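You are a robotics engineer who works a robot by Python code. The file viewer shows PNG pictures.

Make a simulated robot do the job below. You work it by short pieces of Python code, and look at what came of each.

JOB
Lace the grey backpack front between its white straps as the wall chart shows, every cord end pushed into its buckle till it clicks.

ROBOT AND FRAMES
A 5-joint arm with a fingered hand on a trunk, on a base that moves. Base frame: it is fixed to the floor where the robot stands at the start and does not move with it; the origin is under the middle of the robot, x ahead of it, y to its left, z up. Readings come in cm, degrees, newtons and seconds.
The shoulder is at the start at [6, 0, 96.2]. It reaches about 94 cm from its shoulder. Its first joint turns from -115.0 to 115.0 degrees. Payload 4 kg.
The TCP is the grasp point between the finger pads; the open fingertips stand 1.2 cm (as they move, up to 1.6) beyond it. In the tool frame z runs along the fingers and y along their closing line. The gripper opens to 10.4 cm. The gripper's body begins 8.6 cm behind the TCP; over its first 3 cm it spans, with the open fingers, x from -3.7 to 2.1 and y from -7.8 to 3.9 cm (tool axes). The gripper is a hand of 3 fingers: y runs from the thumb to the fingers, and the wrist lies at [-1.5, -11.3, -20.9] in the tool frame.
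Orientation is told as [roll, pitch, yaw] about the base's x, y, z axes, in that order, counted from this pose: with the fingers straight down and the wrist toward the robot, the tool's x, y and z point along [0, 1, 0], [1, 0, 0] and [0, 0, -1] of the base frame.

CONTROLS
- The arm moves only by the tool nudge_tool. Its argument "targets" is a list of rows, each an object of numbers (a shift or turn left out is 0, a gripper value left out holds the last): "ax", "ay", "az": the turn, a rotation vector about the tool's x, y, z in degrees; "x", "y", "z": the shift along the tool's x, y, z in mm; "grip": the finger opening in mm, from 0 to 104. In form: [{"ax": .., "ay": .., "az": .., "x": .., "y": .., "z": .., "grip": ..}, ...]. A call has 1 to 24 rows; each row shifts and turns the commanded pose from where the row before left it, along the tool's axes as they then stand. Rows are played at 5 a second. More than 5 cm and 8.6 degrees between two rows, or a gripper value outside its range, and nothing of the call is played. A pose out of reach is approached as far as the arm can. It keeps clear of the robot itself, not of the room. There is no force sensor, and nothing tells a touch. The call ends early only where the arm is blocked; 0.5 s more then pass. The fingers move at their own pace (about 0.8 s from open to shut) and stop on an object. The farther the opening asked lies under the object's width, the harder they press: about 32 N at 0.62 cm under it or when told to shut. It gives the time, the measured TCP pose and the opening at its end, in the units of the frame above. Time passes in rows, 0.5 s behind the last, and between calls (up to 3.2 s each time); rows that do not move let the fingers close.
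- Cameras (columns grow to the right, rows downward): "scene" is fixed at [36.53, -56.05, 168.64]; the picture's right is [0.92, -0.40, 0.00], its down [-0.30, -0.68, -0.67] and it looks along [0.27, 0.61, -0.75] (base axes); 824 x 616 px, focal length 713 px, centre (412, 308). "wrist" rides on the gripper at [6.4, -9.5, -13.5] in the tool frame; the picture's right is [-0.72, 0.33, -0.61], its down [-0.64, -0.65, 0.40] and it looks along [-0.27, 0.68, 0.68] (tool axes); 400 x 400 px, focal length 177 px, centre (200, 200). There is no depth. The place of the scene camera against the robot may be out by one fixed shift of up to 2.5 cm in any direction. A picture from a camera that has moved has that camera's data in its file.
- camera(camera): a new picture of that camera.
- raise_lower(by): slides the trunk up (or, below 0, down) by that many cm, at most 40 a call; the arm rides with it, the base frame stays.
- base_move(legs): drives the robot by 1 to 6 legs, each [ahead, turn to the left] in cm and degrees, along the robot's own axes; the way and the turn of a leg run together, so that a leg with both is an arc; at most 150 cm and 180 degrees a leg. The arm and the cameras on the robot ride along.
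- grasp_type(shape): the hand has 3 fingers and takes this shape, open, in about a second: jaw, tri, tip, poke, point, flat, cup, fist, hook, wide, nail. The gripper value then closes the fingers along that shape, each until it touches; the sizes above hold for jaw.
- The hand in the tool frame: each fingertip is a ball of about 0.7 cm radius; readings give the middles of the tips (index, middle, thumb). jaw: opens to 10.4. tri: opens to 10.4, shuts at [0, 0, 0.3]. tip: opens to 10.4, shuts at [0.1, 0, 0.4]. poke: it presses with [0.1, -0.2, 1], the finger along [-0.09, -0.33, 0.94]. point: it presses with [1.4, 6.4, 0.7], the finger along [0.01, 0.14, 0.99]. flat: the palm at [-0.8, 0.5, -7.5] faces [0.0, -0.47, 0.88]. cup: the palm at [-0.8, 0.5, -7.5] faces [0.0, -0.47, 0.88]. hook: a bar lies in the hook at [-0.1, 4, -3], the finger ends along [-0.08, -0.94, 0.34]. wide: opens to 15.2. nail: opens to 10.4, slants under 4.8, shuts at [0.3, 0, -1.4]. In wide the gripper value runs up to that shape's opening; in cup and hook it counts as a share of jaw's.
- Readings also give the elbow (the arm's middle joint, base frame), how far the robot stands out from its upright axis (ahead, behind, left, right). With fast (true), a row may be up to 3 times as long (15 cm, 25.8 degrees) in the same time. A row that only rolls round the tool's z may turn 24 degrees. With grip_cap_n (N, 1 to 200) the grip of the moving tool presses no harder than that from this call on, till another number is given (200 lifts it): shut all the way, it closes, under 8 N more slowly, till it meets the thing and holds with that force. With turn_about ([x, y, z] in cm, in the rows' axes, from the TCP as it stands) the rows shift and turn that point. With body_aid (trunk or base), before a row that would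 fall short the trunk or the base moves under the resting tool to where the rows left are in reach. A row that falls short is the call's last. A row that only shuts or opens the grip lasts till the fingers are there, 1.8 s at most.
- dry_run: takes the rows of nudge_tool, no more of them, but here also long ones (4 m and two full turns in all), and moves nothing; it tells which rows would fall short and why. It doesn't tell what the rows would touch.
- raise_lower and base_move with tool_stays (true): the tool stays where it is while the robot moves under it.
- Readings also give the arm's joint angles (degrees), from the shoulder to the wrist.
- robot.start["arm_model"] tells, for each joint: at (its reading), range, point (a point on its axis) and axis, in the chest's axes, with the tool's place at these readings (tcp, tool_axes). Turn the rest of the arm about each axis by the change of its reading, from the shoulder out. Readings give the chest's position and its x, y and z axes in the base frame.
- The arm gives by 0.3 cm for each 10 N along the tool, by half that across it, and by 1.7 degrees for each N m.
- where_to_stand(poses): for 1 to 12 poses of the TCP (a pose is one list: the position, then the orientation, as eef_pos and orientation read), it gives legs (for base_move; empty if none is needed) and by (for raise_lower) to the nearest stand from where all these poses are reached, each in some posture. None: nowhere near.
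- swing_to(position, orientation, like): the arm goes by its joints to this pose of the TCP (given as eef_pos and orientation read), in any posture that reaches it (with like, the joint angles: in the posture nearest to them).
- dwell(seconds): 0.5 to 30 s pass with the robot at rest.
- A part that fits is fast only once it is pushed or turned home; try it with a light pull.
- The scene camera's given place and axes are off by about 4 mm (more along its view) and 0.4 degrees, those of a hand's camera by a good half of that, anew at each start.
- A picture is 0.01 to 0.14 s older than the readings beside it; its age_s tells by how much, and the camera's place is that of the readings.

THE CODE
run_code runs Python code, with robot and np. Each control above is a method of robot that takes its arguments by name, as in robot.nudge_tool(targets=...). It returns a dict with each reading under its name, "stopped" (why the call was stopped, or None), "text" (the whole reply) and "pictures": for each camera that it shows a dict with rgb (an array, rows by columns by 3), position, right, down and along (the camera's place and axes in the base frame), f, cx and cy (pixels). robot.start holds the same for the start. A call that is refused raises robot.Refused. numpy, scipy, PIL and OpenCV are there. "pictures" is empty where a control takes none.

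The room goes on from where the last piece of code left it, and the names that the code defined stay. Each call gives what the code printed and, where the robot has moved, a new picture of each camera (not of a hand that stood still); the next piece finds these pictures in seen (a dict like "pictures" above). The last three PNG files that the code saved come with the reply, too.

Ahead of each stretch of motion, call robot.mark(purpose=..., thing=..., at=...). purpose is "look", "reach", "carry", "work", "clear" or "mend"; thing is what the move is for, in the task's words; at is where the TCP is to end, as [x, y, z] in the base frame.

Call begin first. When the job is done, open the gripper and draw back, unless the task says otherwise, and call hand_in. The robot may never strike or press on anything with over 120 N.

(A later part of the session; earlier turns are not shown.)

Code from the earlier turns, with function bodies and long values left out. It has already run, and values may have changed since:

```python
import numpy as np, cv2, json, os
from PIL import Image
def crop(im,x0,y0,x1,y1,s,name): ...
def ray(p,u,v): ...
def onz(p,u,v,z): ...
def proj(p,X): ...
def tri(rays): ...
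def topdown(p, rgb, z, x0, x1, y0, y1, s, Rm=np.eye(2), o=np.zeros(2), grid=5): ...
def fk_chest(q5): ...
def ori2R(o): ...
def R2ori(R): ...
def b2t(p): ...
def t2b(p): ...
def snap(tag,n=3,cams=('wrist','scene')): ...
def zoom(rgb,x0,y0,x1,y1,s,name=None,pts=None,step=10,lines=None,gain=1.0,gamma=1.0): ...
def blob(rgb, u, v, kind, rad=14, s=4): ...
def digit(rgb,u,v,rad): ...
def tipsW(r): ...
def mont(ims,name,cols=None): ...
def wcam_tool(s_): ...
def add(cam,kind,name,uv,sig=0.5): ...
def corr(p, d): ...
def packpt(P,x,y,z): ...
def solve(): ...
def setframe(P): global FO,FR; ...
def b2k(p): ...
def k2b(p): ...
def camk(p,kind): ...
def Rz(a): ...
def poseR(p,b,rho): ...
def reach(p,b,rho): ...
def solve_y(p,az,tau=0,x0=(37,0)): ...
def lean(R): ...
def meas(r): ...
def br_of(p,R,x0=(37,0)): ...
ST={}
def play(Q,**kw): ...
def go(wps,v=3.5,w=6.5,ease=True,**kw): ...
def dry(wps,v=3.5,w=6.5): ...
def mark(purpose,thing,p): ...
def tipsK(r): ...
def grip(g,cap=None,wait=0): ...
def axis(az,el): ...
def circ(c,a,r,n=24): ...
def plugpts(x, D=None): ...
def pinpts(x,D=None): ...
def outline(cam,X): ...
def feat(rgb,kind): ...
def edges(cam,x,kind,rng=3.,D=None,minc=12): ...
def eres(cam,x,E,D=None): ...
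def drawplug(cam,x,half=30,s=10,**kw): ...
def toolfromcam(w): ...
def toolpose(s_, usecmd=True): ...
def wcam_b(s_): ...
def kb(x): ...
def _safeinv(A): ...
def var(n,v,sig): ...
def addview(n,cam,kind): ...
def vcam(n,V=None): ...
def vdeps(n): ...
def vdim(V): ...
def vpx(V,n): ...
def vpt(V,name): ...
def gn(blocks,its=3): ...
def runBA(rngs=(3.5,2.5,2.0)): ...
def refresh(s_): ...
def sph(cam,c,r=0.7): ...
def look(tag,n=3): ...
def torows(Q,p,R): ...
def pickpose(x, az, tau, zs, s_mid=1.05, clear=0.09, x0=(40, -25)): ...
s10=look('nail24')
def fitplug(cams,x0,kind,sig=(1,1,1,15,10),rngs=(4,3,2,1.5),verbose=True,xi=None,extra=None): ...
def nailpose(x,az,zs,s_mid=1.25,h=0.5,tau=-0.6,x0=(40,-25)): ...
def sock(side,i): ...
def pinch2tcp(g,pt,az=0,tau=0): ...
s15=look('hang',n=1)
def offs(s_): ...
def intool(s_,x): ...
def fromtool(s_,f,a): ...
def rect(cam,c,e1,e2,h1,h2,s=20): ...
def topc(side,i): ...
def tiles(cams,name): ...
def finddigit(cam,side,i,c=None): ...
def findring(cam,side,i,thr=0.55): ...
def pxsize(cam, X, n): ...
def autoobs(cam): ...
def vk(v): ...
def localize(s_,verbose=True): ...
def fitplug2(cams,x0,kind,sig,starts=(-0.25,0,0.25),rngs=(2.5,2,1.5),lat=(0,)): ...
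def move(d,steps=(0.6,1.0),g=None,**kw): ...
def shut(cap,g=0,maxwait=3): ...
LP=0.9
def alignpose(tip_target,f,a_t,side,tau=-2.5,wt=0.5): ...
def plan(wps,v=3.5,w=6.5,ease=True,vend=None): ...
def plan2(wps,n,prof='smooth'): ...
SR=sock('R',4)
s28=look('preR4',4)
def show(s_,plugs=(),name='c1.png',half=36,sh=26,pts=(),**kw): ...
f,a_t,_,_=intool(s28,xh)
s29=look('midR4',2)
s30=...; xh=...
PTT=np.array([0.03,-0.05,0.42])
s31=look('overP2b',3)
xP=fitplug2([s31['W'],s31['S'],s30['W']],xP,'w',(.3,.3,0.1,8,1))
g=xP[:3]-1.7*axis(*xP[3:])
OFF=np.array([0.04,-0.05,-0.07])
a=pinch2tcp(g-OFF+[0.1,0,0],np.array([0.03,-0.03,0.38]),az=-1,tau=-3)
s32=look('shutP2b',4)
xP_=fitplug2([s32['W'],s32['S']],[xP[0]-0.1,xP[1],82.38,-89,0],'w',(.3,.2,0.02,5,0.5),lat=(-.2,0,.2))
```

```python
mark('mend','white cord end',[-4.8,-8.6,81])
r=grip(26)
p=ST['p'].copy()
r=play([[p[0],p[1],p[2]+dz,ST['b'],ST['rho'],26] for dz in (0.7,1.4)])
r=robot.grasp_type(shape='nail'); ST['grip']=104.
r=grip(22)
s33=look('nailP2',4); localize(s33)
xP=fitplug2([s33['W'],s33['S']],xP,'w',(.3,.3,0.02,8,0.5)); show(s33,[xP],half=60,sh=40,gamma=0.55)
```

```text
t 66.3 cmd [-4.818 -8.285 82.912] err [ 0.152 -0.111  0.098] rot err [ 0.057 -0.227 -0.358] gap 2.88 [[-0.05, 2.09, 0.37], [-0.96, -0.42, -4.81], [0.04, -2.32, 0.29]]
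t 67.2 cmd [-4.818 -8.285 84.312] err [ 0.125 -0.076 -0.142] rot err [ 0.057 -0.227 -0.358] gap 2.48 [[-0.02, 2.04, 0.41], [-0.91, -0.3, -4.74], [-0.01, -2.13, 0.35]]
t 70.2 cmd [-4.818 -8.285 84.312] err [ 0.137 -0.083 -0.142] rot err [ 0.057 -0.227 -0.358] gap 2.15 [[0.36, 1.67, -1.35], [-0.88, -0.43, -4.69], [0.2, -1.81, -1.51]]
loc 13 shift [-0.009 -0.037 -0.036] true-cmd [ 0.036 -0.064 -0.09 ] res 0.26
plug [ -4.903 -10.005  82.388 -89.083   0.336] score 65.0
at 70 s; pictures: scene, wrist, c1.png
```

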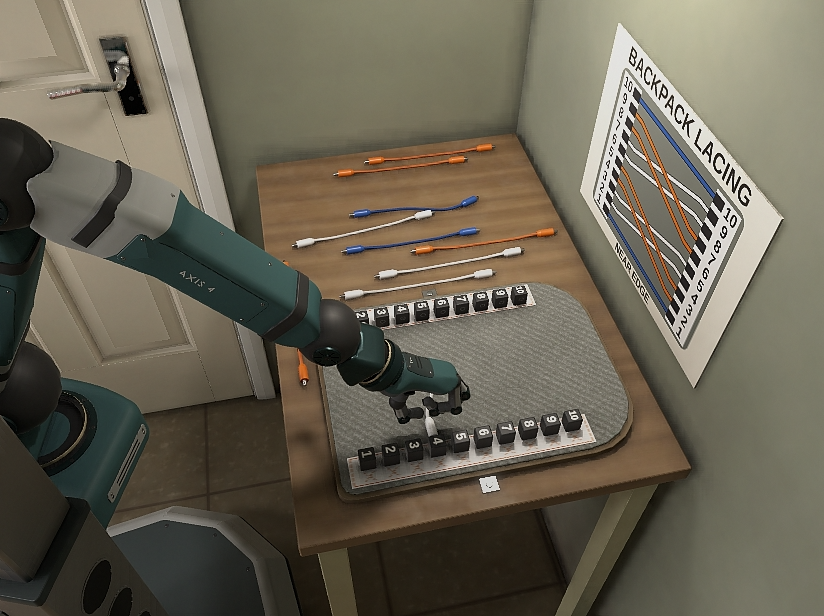

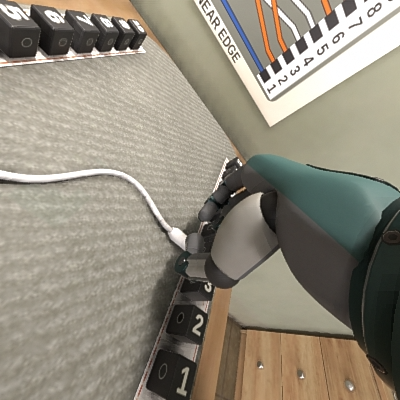

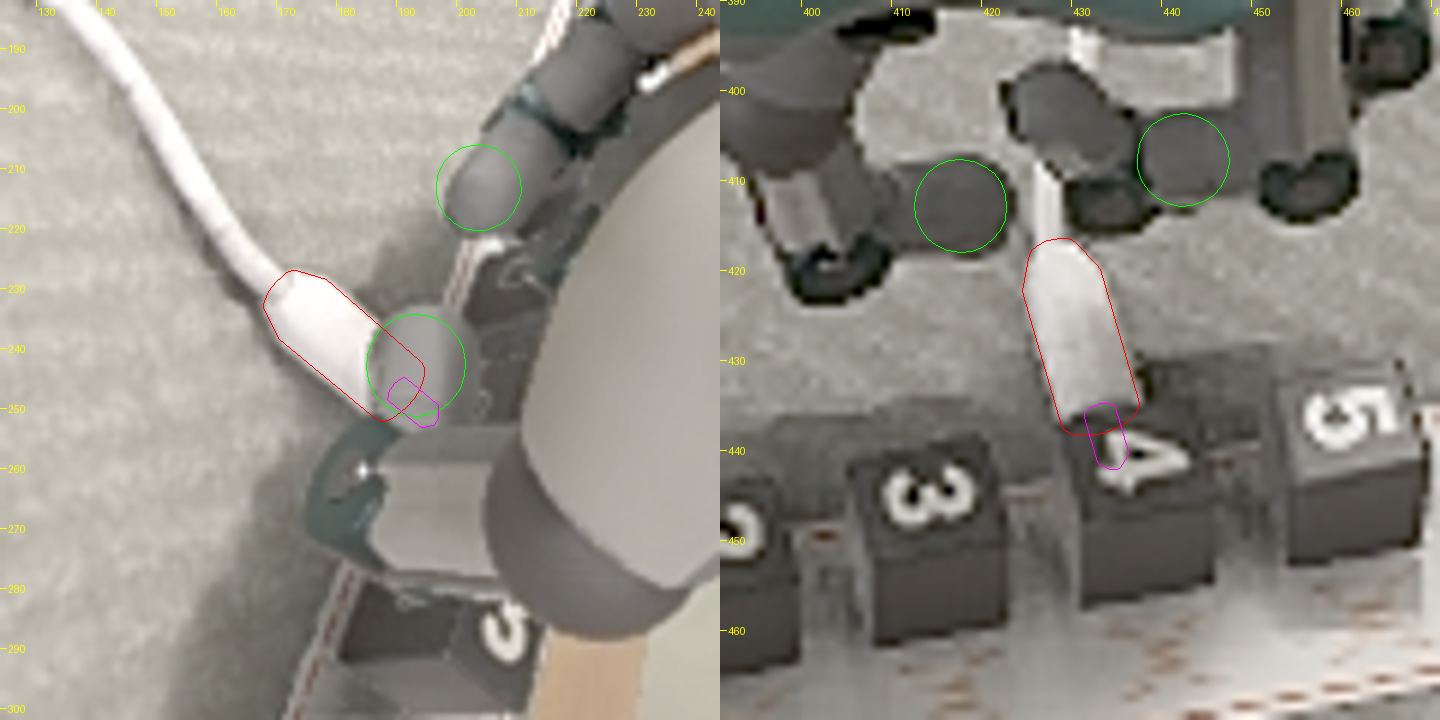

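```python
def ontoolx(s_,cam,u,v,x):
    o,d=ray(s_[cam],u,v); o=(o-s_['p'])@s_['R']; d=d@s_['R']; return o+d*(x-o[0])/d[0]
for nm,uv,x in [('mid DIP',(434.5,412.3),-1.65),('mid PIP',(456.5,410.5),-1.7),('idx PIP',(465,395.5),-0.35),('thumb IP',(404,419.5),-0.65)]:
    print(nm,ontoolx(s33,'S',*uv,x))
for nm,uv,x in [('mid DIP',(220,226),-0.15),('thumb IP',(184,260.5),1.1),('idx DIP',(211,198),1.1)]:
    print(nm,ontoolx(s33,'W',*uv,x))
for nm,uv,x in [('mid DIP',(218,222.5),-0.15),('thumb IP',(182,265.5),1.1),('idx DIP',(209.5,197.5),1.1),('mid PIP',(226,202),-0.15)]:
    print('s10',nm,ontoolx(s10,'W',*uv,x))
refresh(s15)
for nm,uv,x in [('mid DIP',(492.5,278),-1.65),('mid PIP',(515.5,278.5),-1.7),('thumb IP',(458,288.5),-0.65),('idx PIP',(528,264),-0.35)]:
    print('s15',nm,ontoolx(s15,'S',*uv,x))
mont([zoom(s15['S']['rgb'],430,225,540,305,8,gamma=0.5),zoom(s33['S']['rgb'],380,355,490,435,8,gamma=0.5)],'c1.png')
```

```text
mid DIP [-1.65   0.207 -3.203]
mid PIP [-1.7    3.185 -2.732]
idx PIP [-0.35   4.721 -3.815]
thumb IP [-0.65  -3.859 -1.745]
mid DIP [-0.15  -0.642 -4.004]
thumb IP [ 1.1   -4.363 -3.106]
idx DIP [ 1.1    2.226 -2.984]
s10 mid DIP [-0.15  -0.061 -3.521]
s10 thumb IP [ 1.1   -4.748 -3.093]
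s10 idx DIP [ 1.1    2.562 -2.588]
s10 mid PIP [-0.15   2.483 -3.649]
s15 mid DIP [-1.65  -0.104 -3.51 ]
s15 mid PIP [-1.7    2.592 -2.936]
s15 thumb IP [-0.65  -3.75  -1.838]
s15 idx PIP [-0.35   4.456 -3.591]
at 70 s; pictures: c1.png
```

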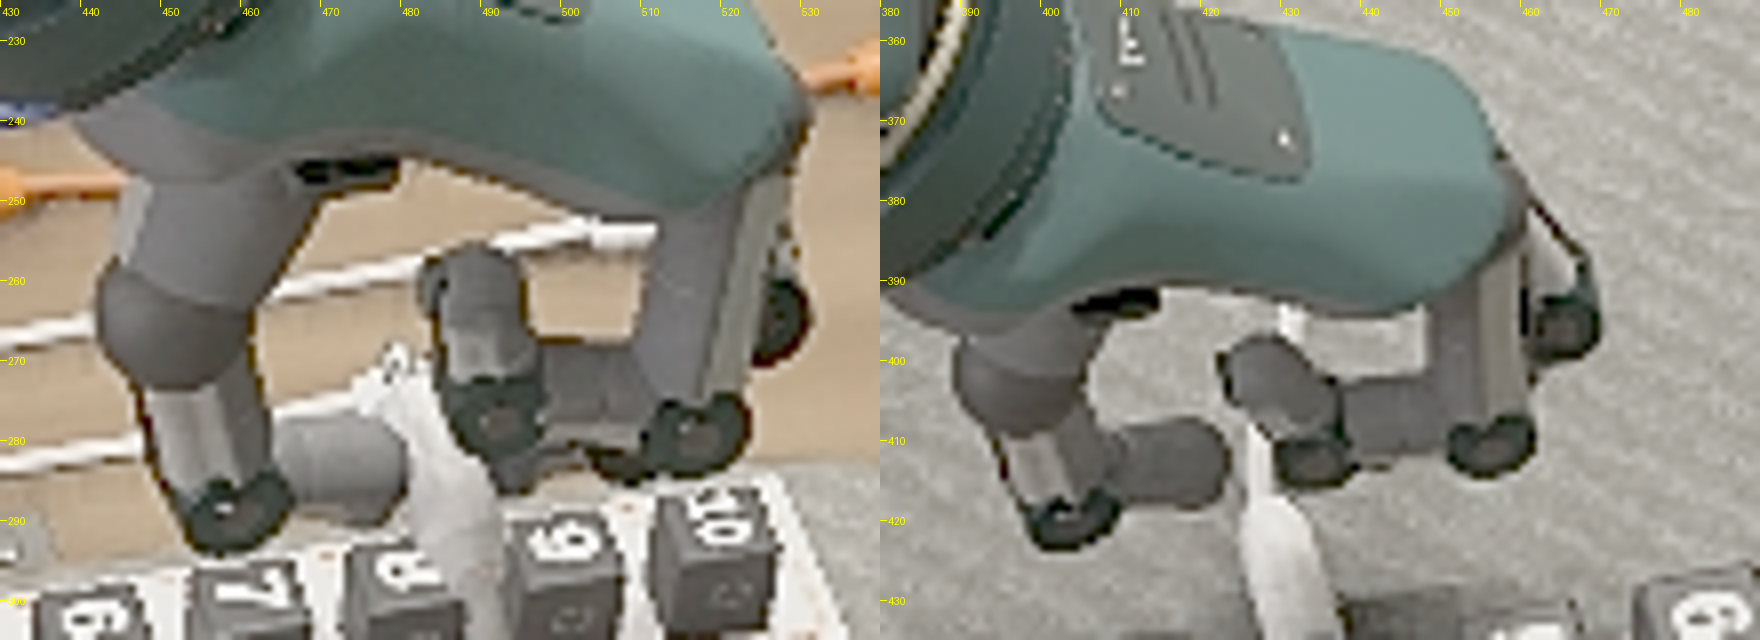

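```python
TN=np.array([[0.28,1.72,-1.38],[0.22,-1.82,-1.48]])
g=xP[:3]-2.0*axis(*xP[3:]); g[2]=82.30
a=pinch2tcp(g-OFF*[1,1,0]+[0.1,0,0],TN.mean(0),az=0,tau=-1.2)
dz=ST['p'][2]-a[2]
r=play([[a[0],a[1],a[2]+k,a[3],a[4],22] for k in (dz*0.72,dz*0.3,0.3,0.0)])
r=shut(6)
s34=look('shutP2c',4); localize(s34); print(s34['T'])
xP_=fitplug2([s34['W'],s34['S']],[xP[0]-0.1,xP[1],82.38,-89,0],'w',(.3,.2,0.02,5,0.5),lat=(-.2,0,.2)); print(intool(s34,xP_)); show(s34,[xP_])
```

```text
t 71.1 cmd [-4.796 -8.388 80.916] err [ 0.295 -0.068  0.164] rot err [-0.265  0.     0.288] gap 2.18 [[0.32, 1.78, -1.43], [-0.88, -0.43, -4.69], [0.18, -1.9, -1.48]]
t 71.8 cmd [-4.796 -8.388 80.916] err [ 0.321 -0.042  0.134] rot err [-0.265  0.     0.288] gap 1.32 [[0.27, 1.21, -1.39], [-0.88, -0.43, -4.69], [0.26, -1.37, -1.42]]
loc 3 shift [-0.078 -0.003 -0.03 ] true-cmd [ 0.099 -0.04   0.099] res 0.05
[[-3.519 -7.988 82.388]
 [-5.247 -8.698 85.766]
 [-6.099 -7.981 82.355]]
plug [ -4.804  -9.968  82.389 -90.948  -0.107] score 53.9
(array([-1.705, -0.065, -1.168]), array([-0.992, -0.012,  0.129]), np.float64(7.4273116961733985), np.float64(-179.32357463135307))
at 72 s; pictures: scene, wrist, c1.png
```

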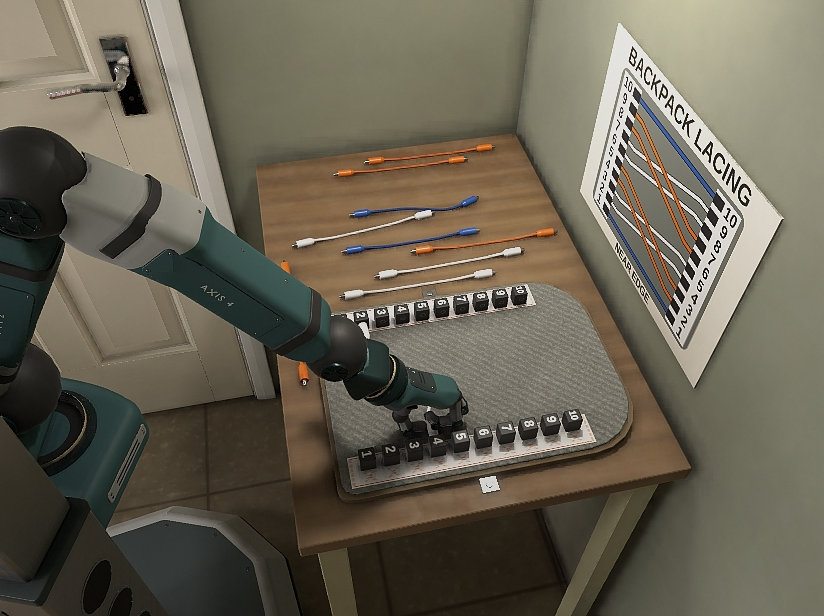

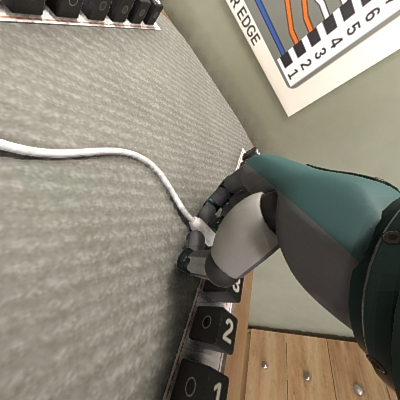

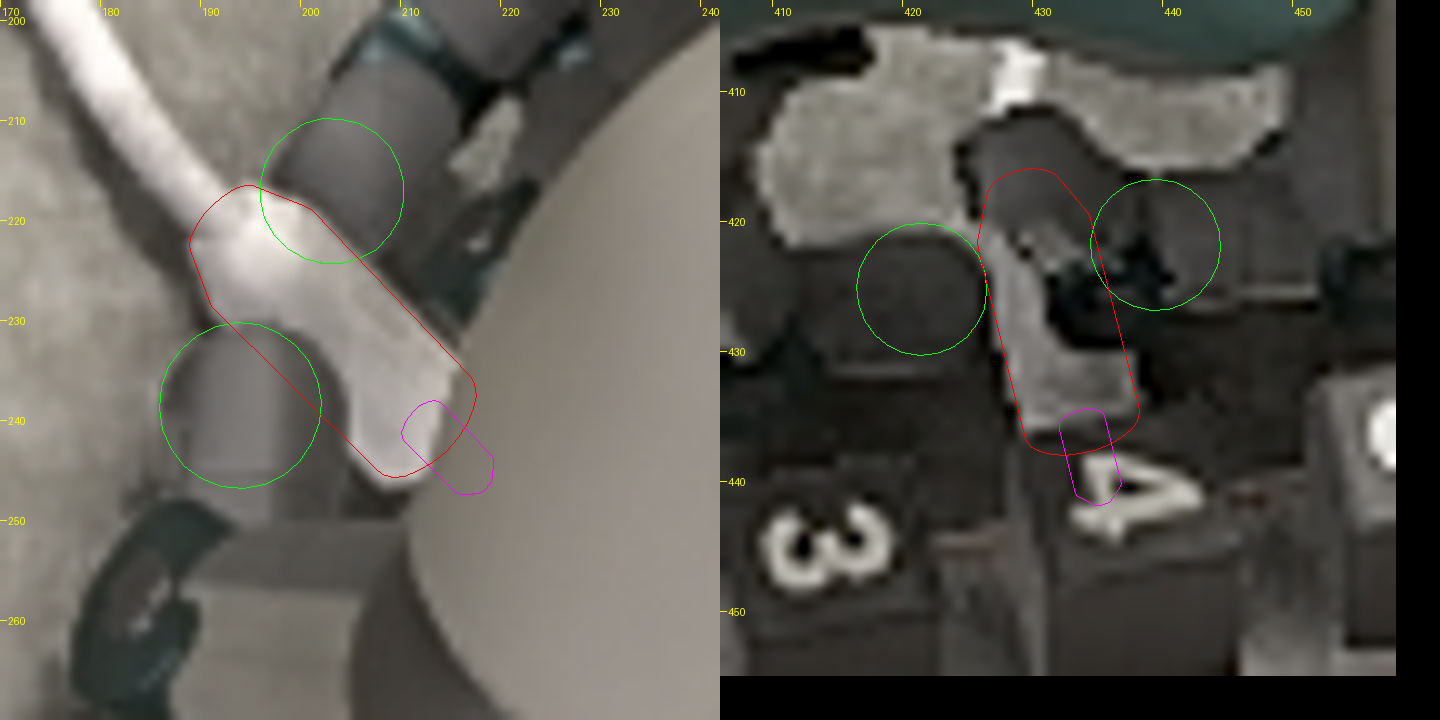

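```python
r=move([0,0.06,0.12],steps=(0,0,0.5,1.0),grip_cap_n=18)
s35=look('sqP2c',4); localize(s35); print(s35['T'])
xP_=fitplug2([s35['W'],s35['S']],[xP_[0]-0.15,xP_[1]+0.06,82.39,-90,0],'w',(.3,.2,0.04,5,1.5),lat=(-.2,0,.2)); print(intool(s35,xP_)); show(s35,[xP_],name='c2.png')
f,a_t,_,_=intool(s35,xP_)
OFF=np.array([0.04,-0.05,-0.06])
a=alignpose(SR+[0,0.3,0],f,a_t,'R',tau=-1.2)
mark('carry','white cord end, right buckle 4',a)
p=ST['p'].copy(); q0=np.r_[p,ST['b'],ST['rho']]; a=np.array(a)
r=play([[*(q0+(a-q0)*[k,min(1,k*2),k,k,k]),0] for k in (0.25,0.6,0.88,1.0)])
s36=look('preR4c',4); localize(s36)
xh=fitplug2([s36['W'],s36['S']],fromtool(s36,f,a_t),'w',(.15,.15,.15,4,4),lat=(-.15,0,.15)); print(intool(s36,xh)); print('tip-socket',xh[:3]+LP*axis(*xh[3:])-SR)
xp=fromtool(s36,f,a_t); print('rigid tip-socket',xp[:3]+LP*axis(*xp[3:])-SR)
show(s36,[xh],pts=[SR])
```

```text
t 73.0 cmd [-4.796 -8.328 81.036] err [ 0.266 -0.083 -0.006] rot err [-0.179  0.154  0.175] gap 0.8 [[0.33, 0.91, -1.35], [-0.91, -0.26, -5.62], [0.24, -1.18, -1.63]]
loc 4 shift [-0.034 -0.03  -0.033] true-cmd [ 0.046 -0.08  -0.042] res 0.05
[[-3.868 -7.914 82.311]
 [-5.142 -8.598 86.676]
 [-5.964 -7.958 82.552]]
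plug [ -4.807  -9.875  82.412 -87.841  -0.366] score 56.0
(array([-1.636, -0.018, -1.223]), array([-0.99 ,  0.042,  0.134]), np.float64(7.673118439393587), np.float64(177.56621694263683))
align: az -89.0 el -1.3 lean -6.3 tau -2.0
t 74.1 cmd [-4.778 -8.261 81.98 ] err [ 0.152 -0.128 -0.01 ] rot err [ 0.124 -0.17  -0.159] gap 0.78 [[0.34, 1.11, -1.3], [-0.9, -0.31, -5.94], [0.24, -1.18, -1.63]]
loc 6 shift [-0.046 -0.067 -0.069] true-cmd [ 0.029 -0.105 -0.099] res 0.12
plug [ -4.866 -10.004  83.255 -91.678   0.866] score 58.7
(array([-1.786, -0.031, -1.182]), array([-0.995, -0.004,  0.098]), np.float64(5.619290496837168), np.float64(-179.7629802752675))
tip-socket [-0.063  0.096 -0.025]
rigid tip-socket [-0.004  0.249 -0.032]
at 74 s; pictures: scene, wrist, c2.png, c1.png
```

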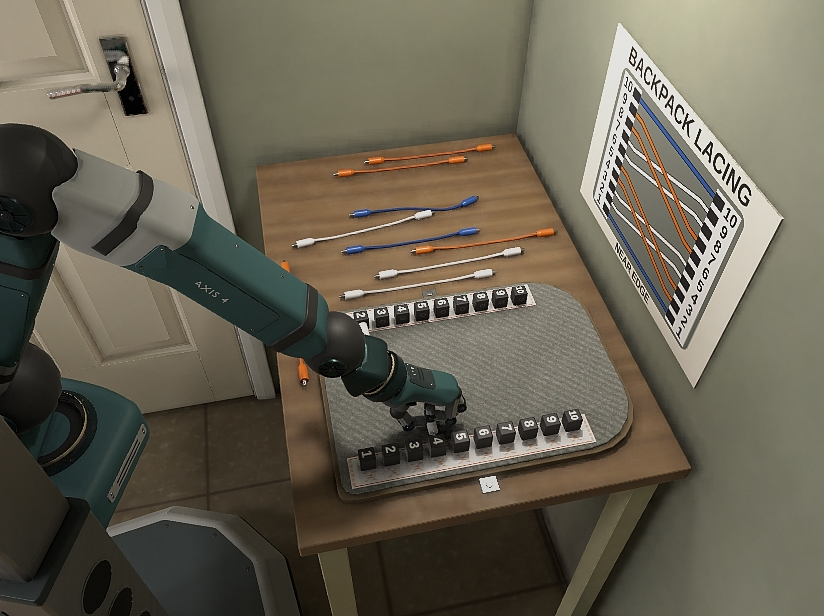

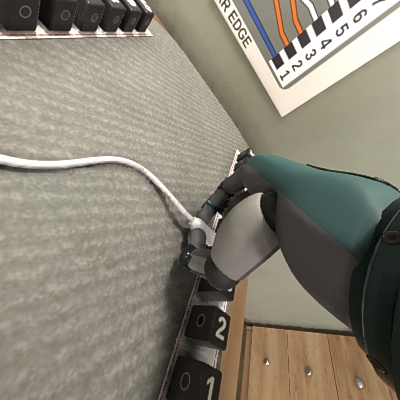

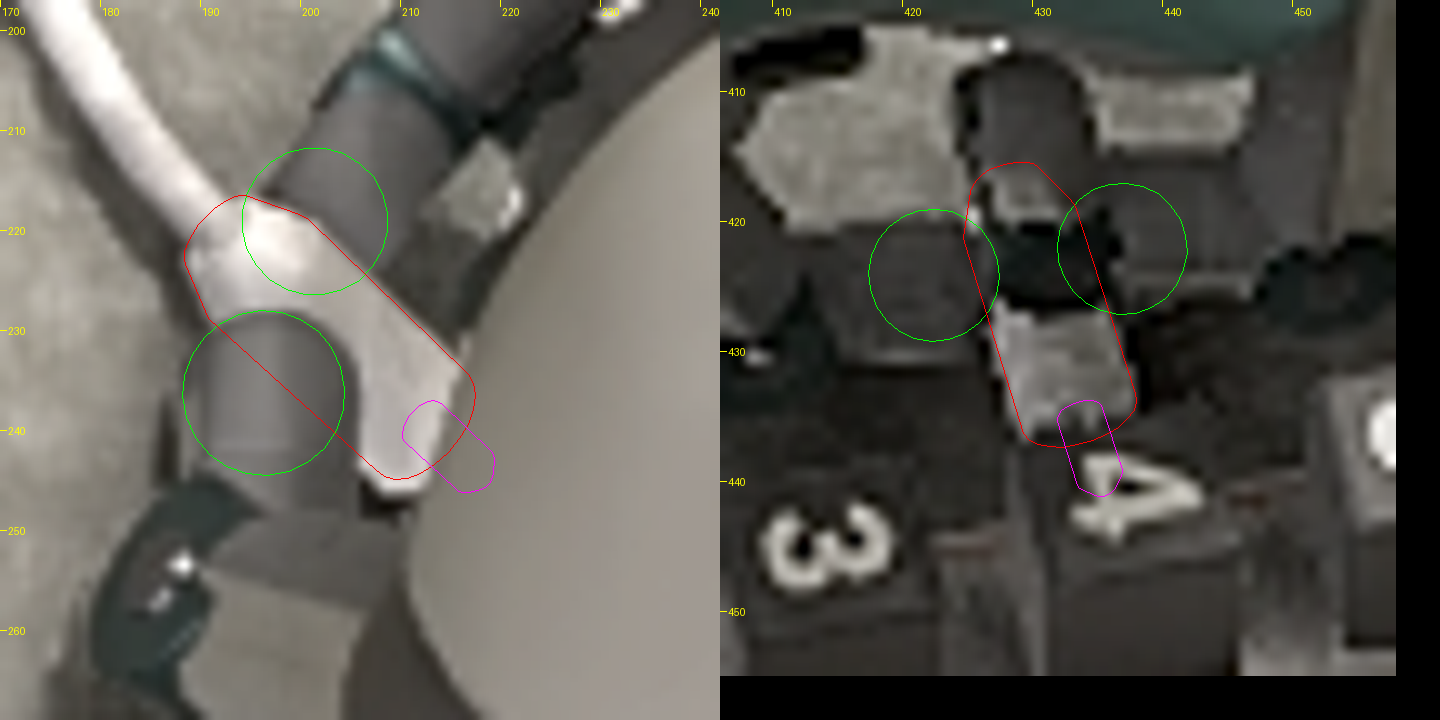

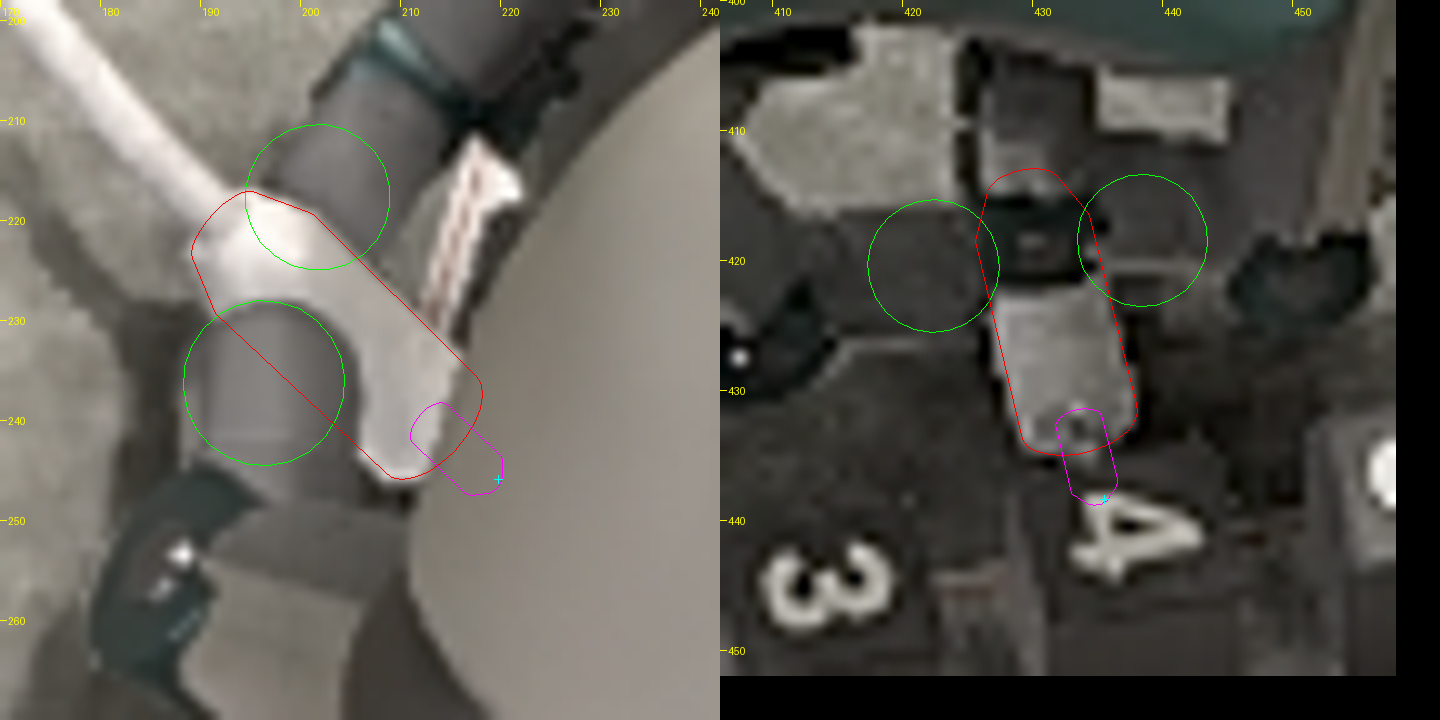

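```python
mark('work','white cord end, right buckle 4',ST['p']+[0,-1.5,0])
f,a_t,_,_=intool(s36,xh)
r=move([0.03,-0.65,0.03],steps=(0.35,0.7,1.0),grip_cap_n=24)
s37=look('midR4c',3); localize(s37)
xh=fitplug2([s37['W'],s37['S']],fromtool(s37,f,a_t),'w',(.15,.3,.15,4,4),starts=(-.5,-.25,0)); print(intool(s37,xh)); print('face-socket',xh[:3]-SR)
show(s37,[xh],pts=[SR])
```

```text
t 75.0 cmd [-4.748 -8.911 82.01 ] err [ 0.148  0.079 -0.15 ] rot err [ 0.147 -0.054  0.039] gap 0.56 [[0.43, 0.94, -1.37], [-0.9, -0.31, -5.94], [0.28, -1.19, -1.55]]
loc 5 shift [-0.074  0.015 -0.035] true-cmd [ 0.014  0.025 -0.117] res 0.1
plug [ -4.826 -10.296  83.308 -89.166   3.461] score 56.5
(array([-1.572, -0.007, -1.237]), array([-0.997,  0.043,  0.061]), np.float64(3.494487718028314), np.float64(177.54496755191727))
face-socket [0.003 0.703 0.015]
at 75 s; pictures: scene, wrist, c1.png
```

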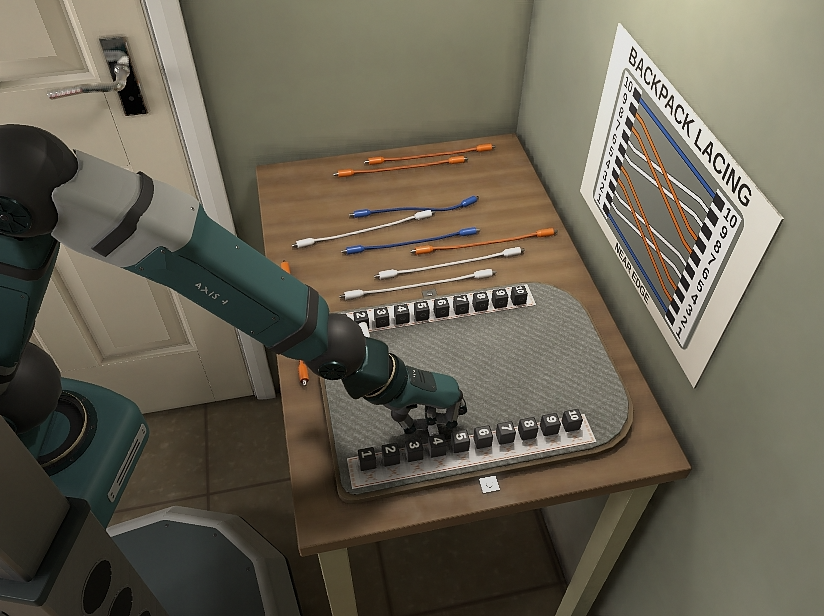

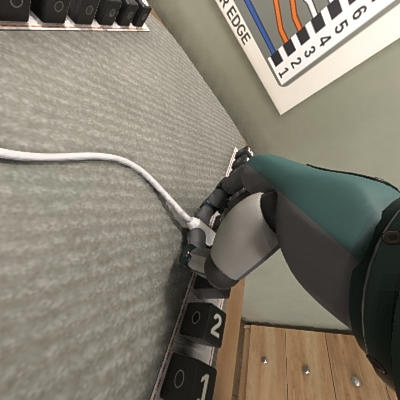

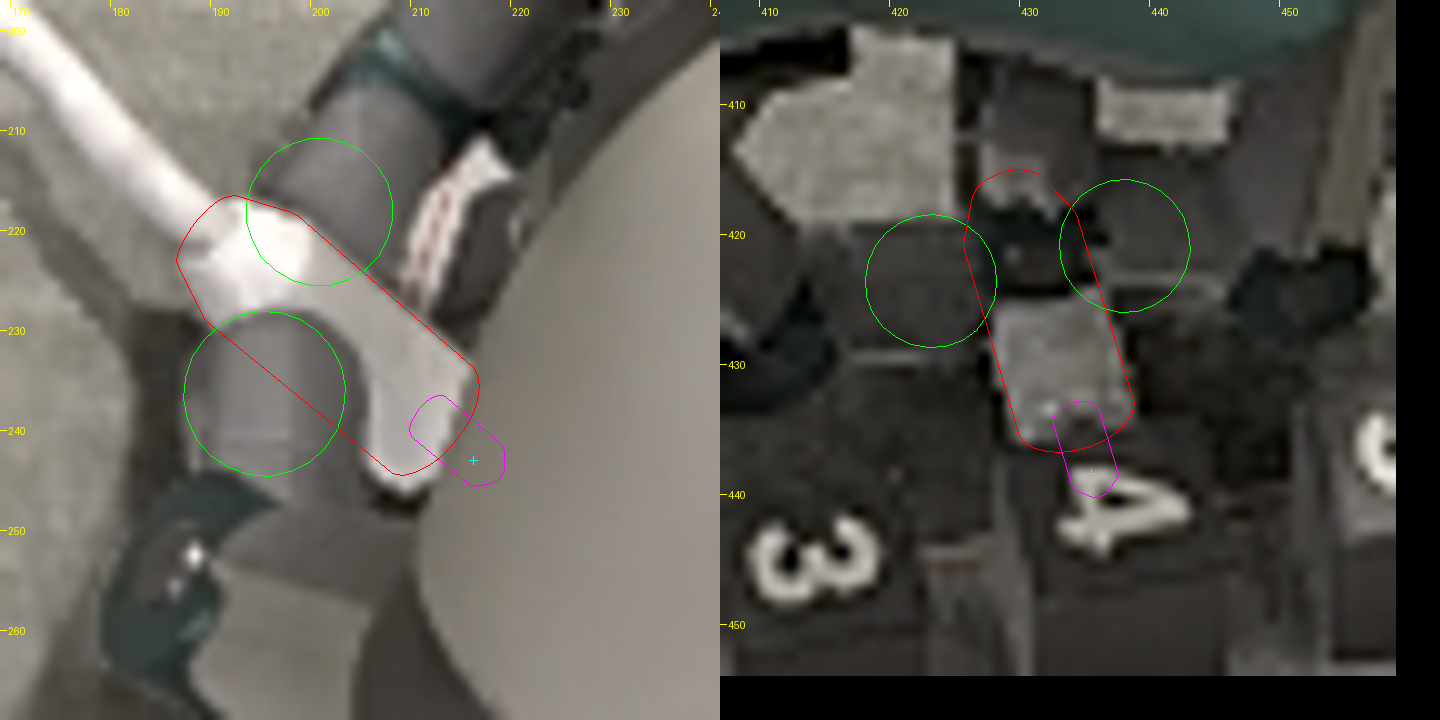

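```python
f,a_t,_,_=intool(s37,xh)
r=move([0.0,-0.55,0.04],steps=(0.35,0.7,1.0),grip_cap_n=28)
s38=look('midR4d',3); localize(s38)
xh=fitplug2([s38['W'],s38['S']],fromtool(s38,f,a_t),'w',(.15,.3,.15,4,4),starts=(-.5,-.25,0)); print(intool(s38,xh)); print('face-socket',xh[:3]-SR)
show(s38,[xh],pts=[SR])
```

```text
t 75.9 cmd [-4.748 -9.461 82.05 ] err [ 0.158 -0.042  0.03 ] rot err [ 0.234 -0.105 -0.075] gap 0.62 [[0.43, 0.96, -1.41], [-0.9, -0.31, -5.94], [0.29, -1.15, -1.56]]
loc 3 shift [-0.045  0.038 -0.093] true-cmd [ 0.003  0.022 -0.108] res 0.07
plug [ -4.835 -10.876  83.362 -91.146   4.841] score 51.1
(array([-1.61 , -0.01 , -1.224]), array([-0.999,  0.007,  0.045]), np.float64(2.5552828376448375), np.float64(179.60099857665122))
face-socket [-0.006  0.123  0.068]
at 76 s; pictures: scene, wrist, c1.png
```

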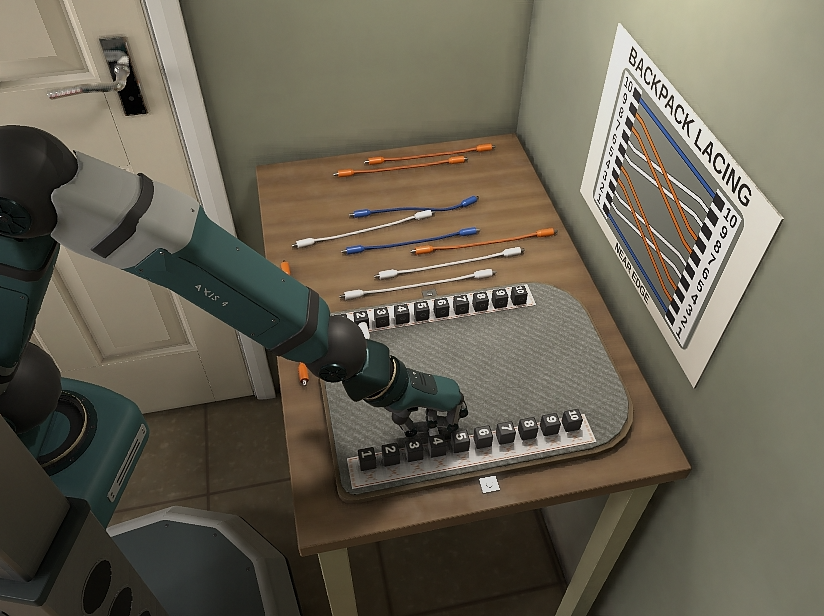

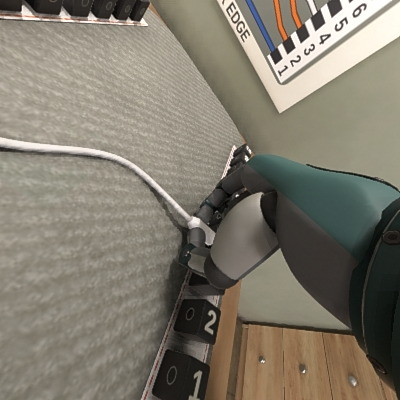

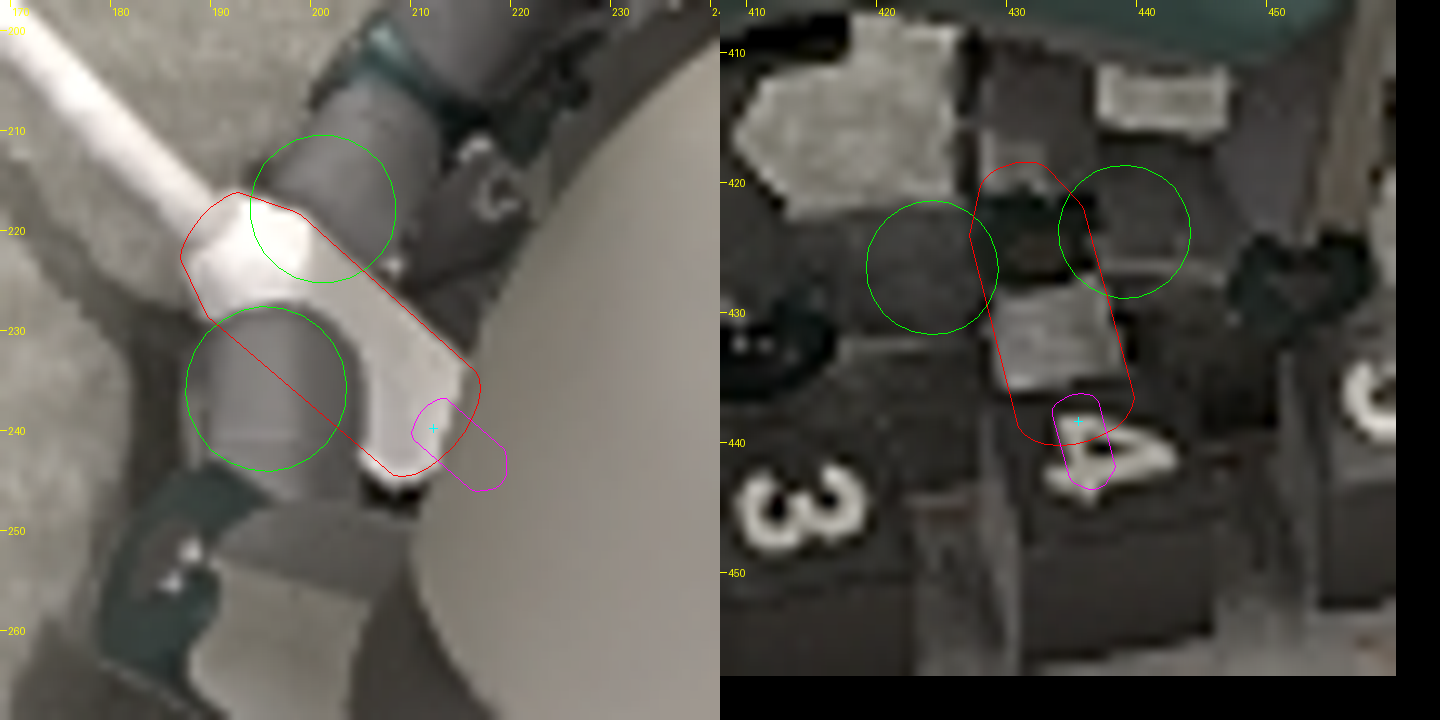

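```python
r=move([0.0,-0.45,0.0],steps=(0.6,1.0))
s39=look('homeR4',3); localize(s39)
xh=fitplug2([s39['W'],s39['S']],[*SR,-90,2],'w',(.15,.3,.15,4,4)); print(intool(s39,xh)); print('face-socket',xh[:3]-SR)
show(s39,[xh],pts=[SR],name='c2.png')
r=move([0.0,1.05,0.0],steps=(0.45,0.8,1.0))
s40=look('pullR4',3); localize(s40)
xh=fitplug2([s40['W'],s40['S']],[*SR,-90,2],'w',(.15,.3,.15,4,4)); print(intool(s40,xh)); print('face-socket',xh[:3]-SR)
show(s40,[xh],pts=[SR])
```

```text
t 76.7 cmd [-4.748 -9.911 82.05 ] err [ 0.144  0.222 -0.03 ] rot err [-0.105 -0.229 -0.333] gap 0.61 [[0.43, 0.96, -1.41], [-0.9, -0.31, -5.94], [0.42, -1.08, -1.58]]
loc 5 shift [-0.062  0.042 -0.027] true-cmd [ 0.045  0.212 -0.057] res 0.39
plug [ -4.808 -10.946  83.357 -89.549   0.724] score 53.1
(array([-1.425, -0.026, -1.182]), array([-0.992,  0.03 ,  0.126]), np.float64(7.2280714038441785), np.float64(178.28995260759535))
face-socket [0.021 0.053 0.064]
t 77.7 cmd [-4.748 -8.861 82.05 ] err [ 0.014 -0.272 -0.07 ] rot err [-0.139  0.101  0.173] gap 0.56 [[0.41, 1.0, -1.32], [-0.9, -0.31, -5.94], [0.2, -1.01, -1.59]]
loc 2 shift [-0.079 -0.11   0.053] true-cmd [-0.04  -0.191  0.026] res 0.12
plug [ -4.826 -10.742  83.367 -92.192   3.792] score 47.3
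(array([-1.833,  0.056, -1.077]), array([-0.999, -0.008,  0.053]), np.float64(3.0639321056737465), np.float64(-179.5560748653699))
face-socket [0.003 0.257 0.073]
at 78 s; pictures: scene, wrist, c2.png, c1.png
```

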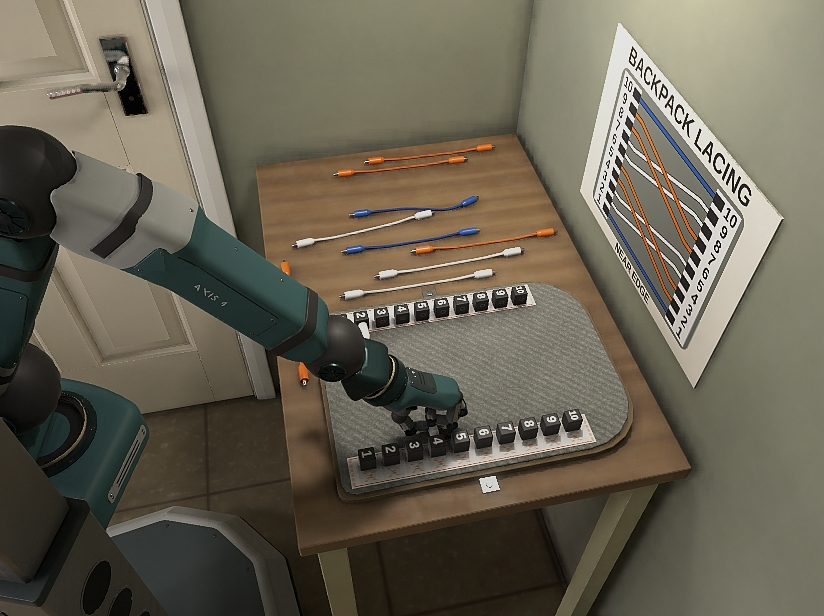

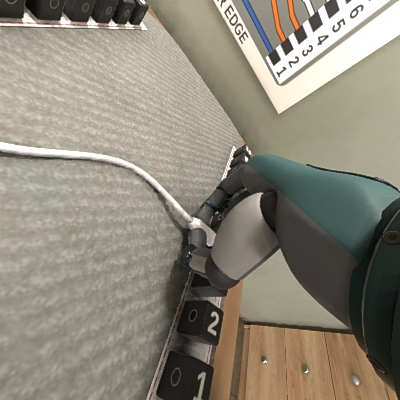

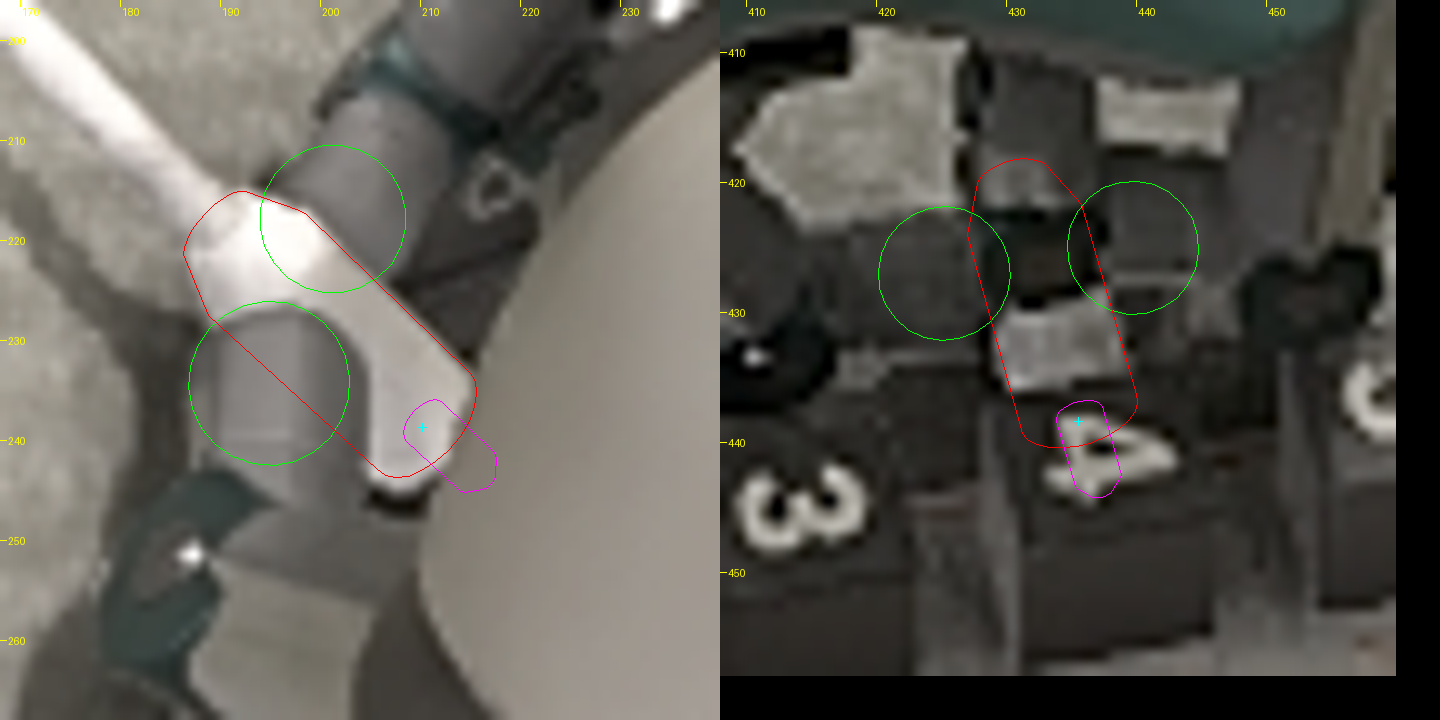

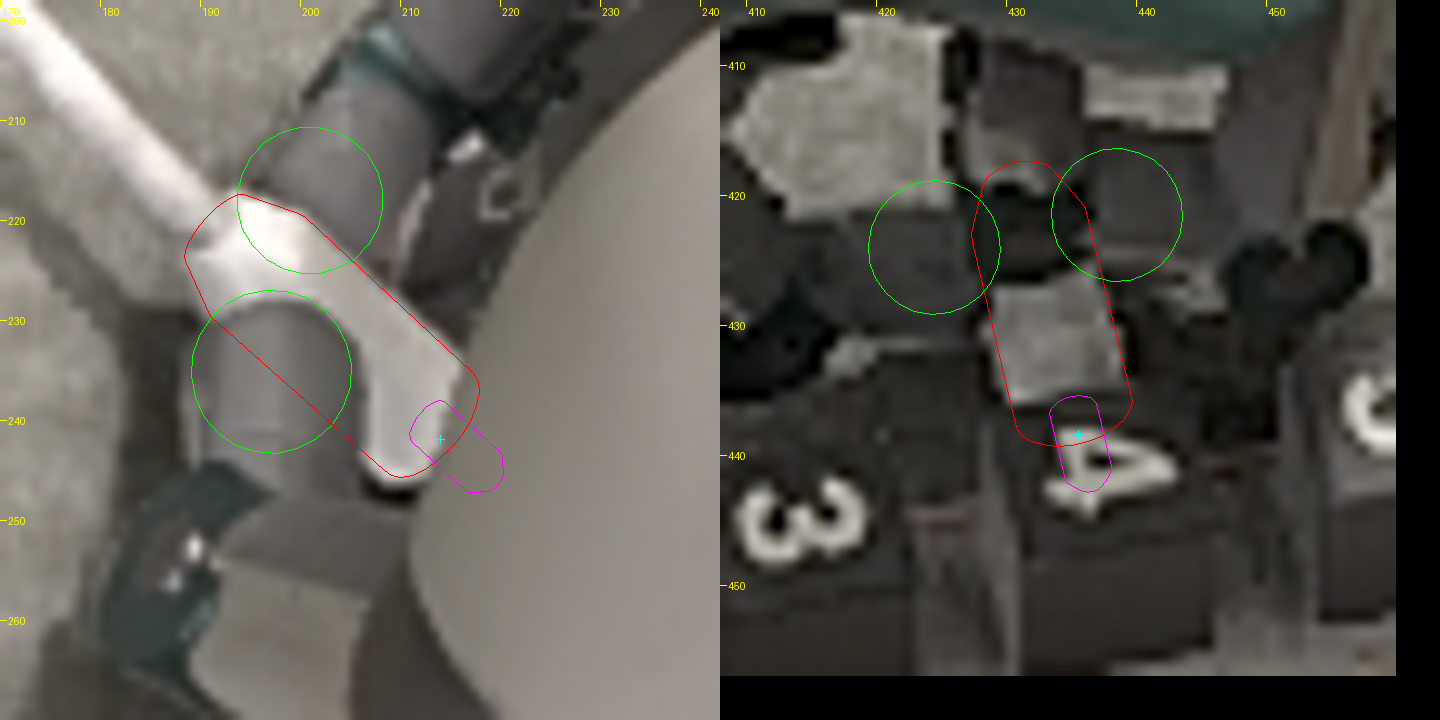

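```python
print([o[0] for o in s40['obs']],[o[0] for o in s39['obs']])
ims=[]
for s_ in (s36,s39,s40):
    for side,i in [('R',1),('R',2),('R',3),('R',5),('R',6),('L',5),('L',6),('L',7),('L',8),('L',9)]:
        im,X,ok=rect(s_['W'],sock(side,i),[1,0,0],[0,0,-1],1.6,1.6,50); im=(255*(im/255.)**0.6).astype(np.uint8); cv2.drawMarker(im,(80,80),(0,255,0) if ok else (255,0,0),0,6); ims.append(Image.fromarray(im))
mont(ims,'c1.png',10)
mont([zoom(s_['S']['rgb'],420,412,448,446,14,gamma=0.6,step=5) for s_ in (s37,s38,s39,s40)]+[zoom(s_['W']['rgb'],180,205,225,260,8,gamma=0.8,step=5) for s_ in (s37,s38,s39,s40)],'c2.png',4)
```

```text
[('dig', 'R', 2), ('ring', 'R', 2)] [('ring', 'L', 10), ('dig', 'R', 2), ('ring', 'R', 2), ('ring', 'R', 5), ('dig', 'R', 6)]
at 78 s; pictures: c1.png, c2.png
```

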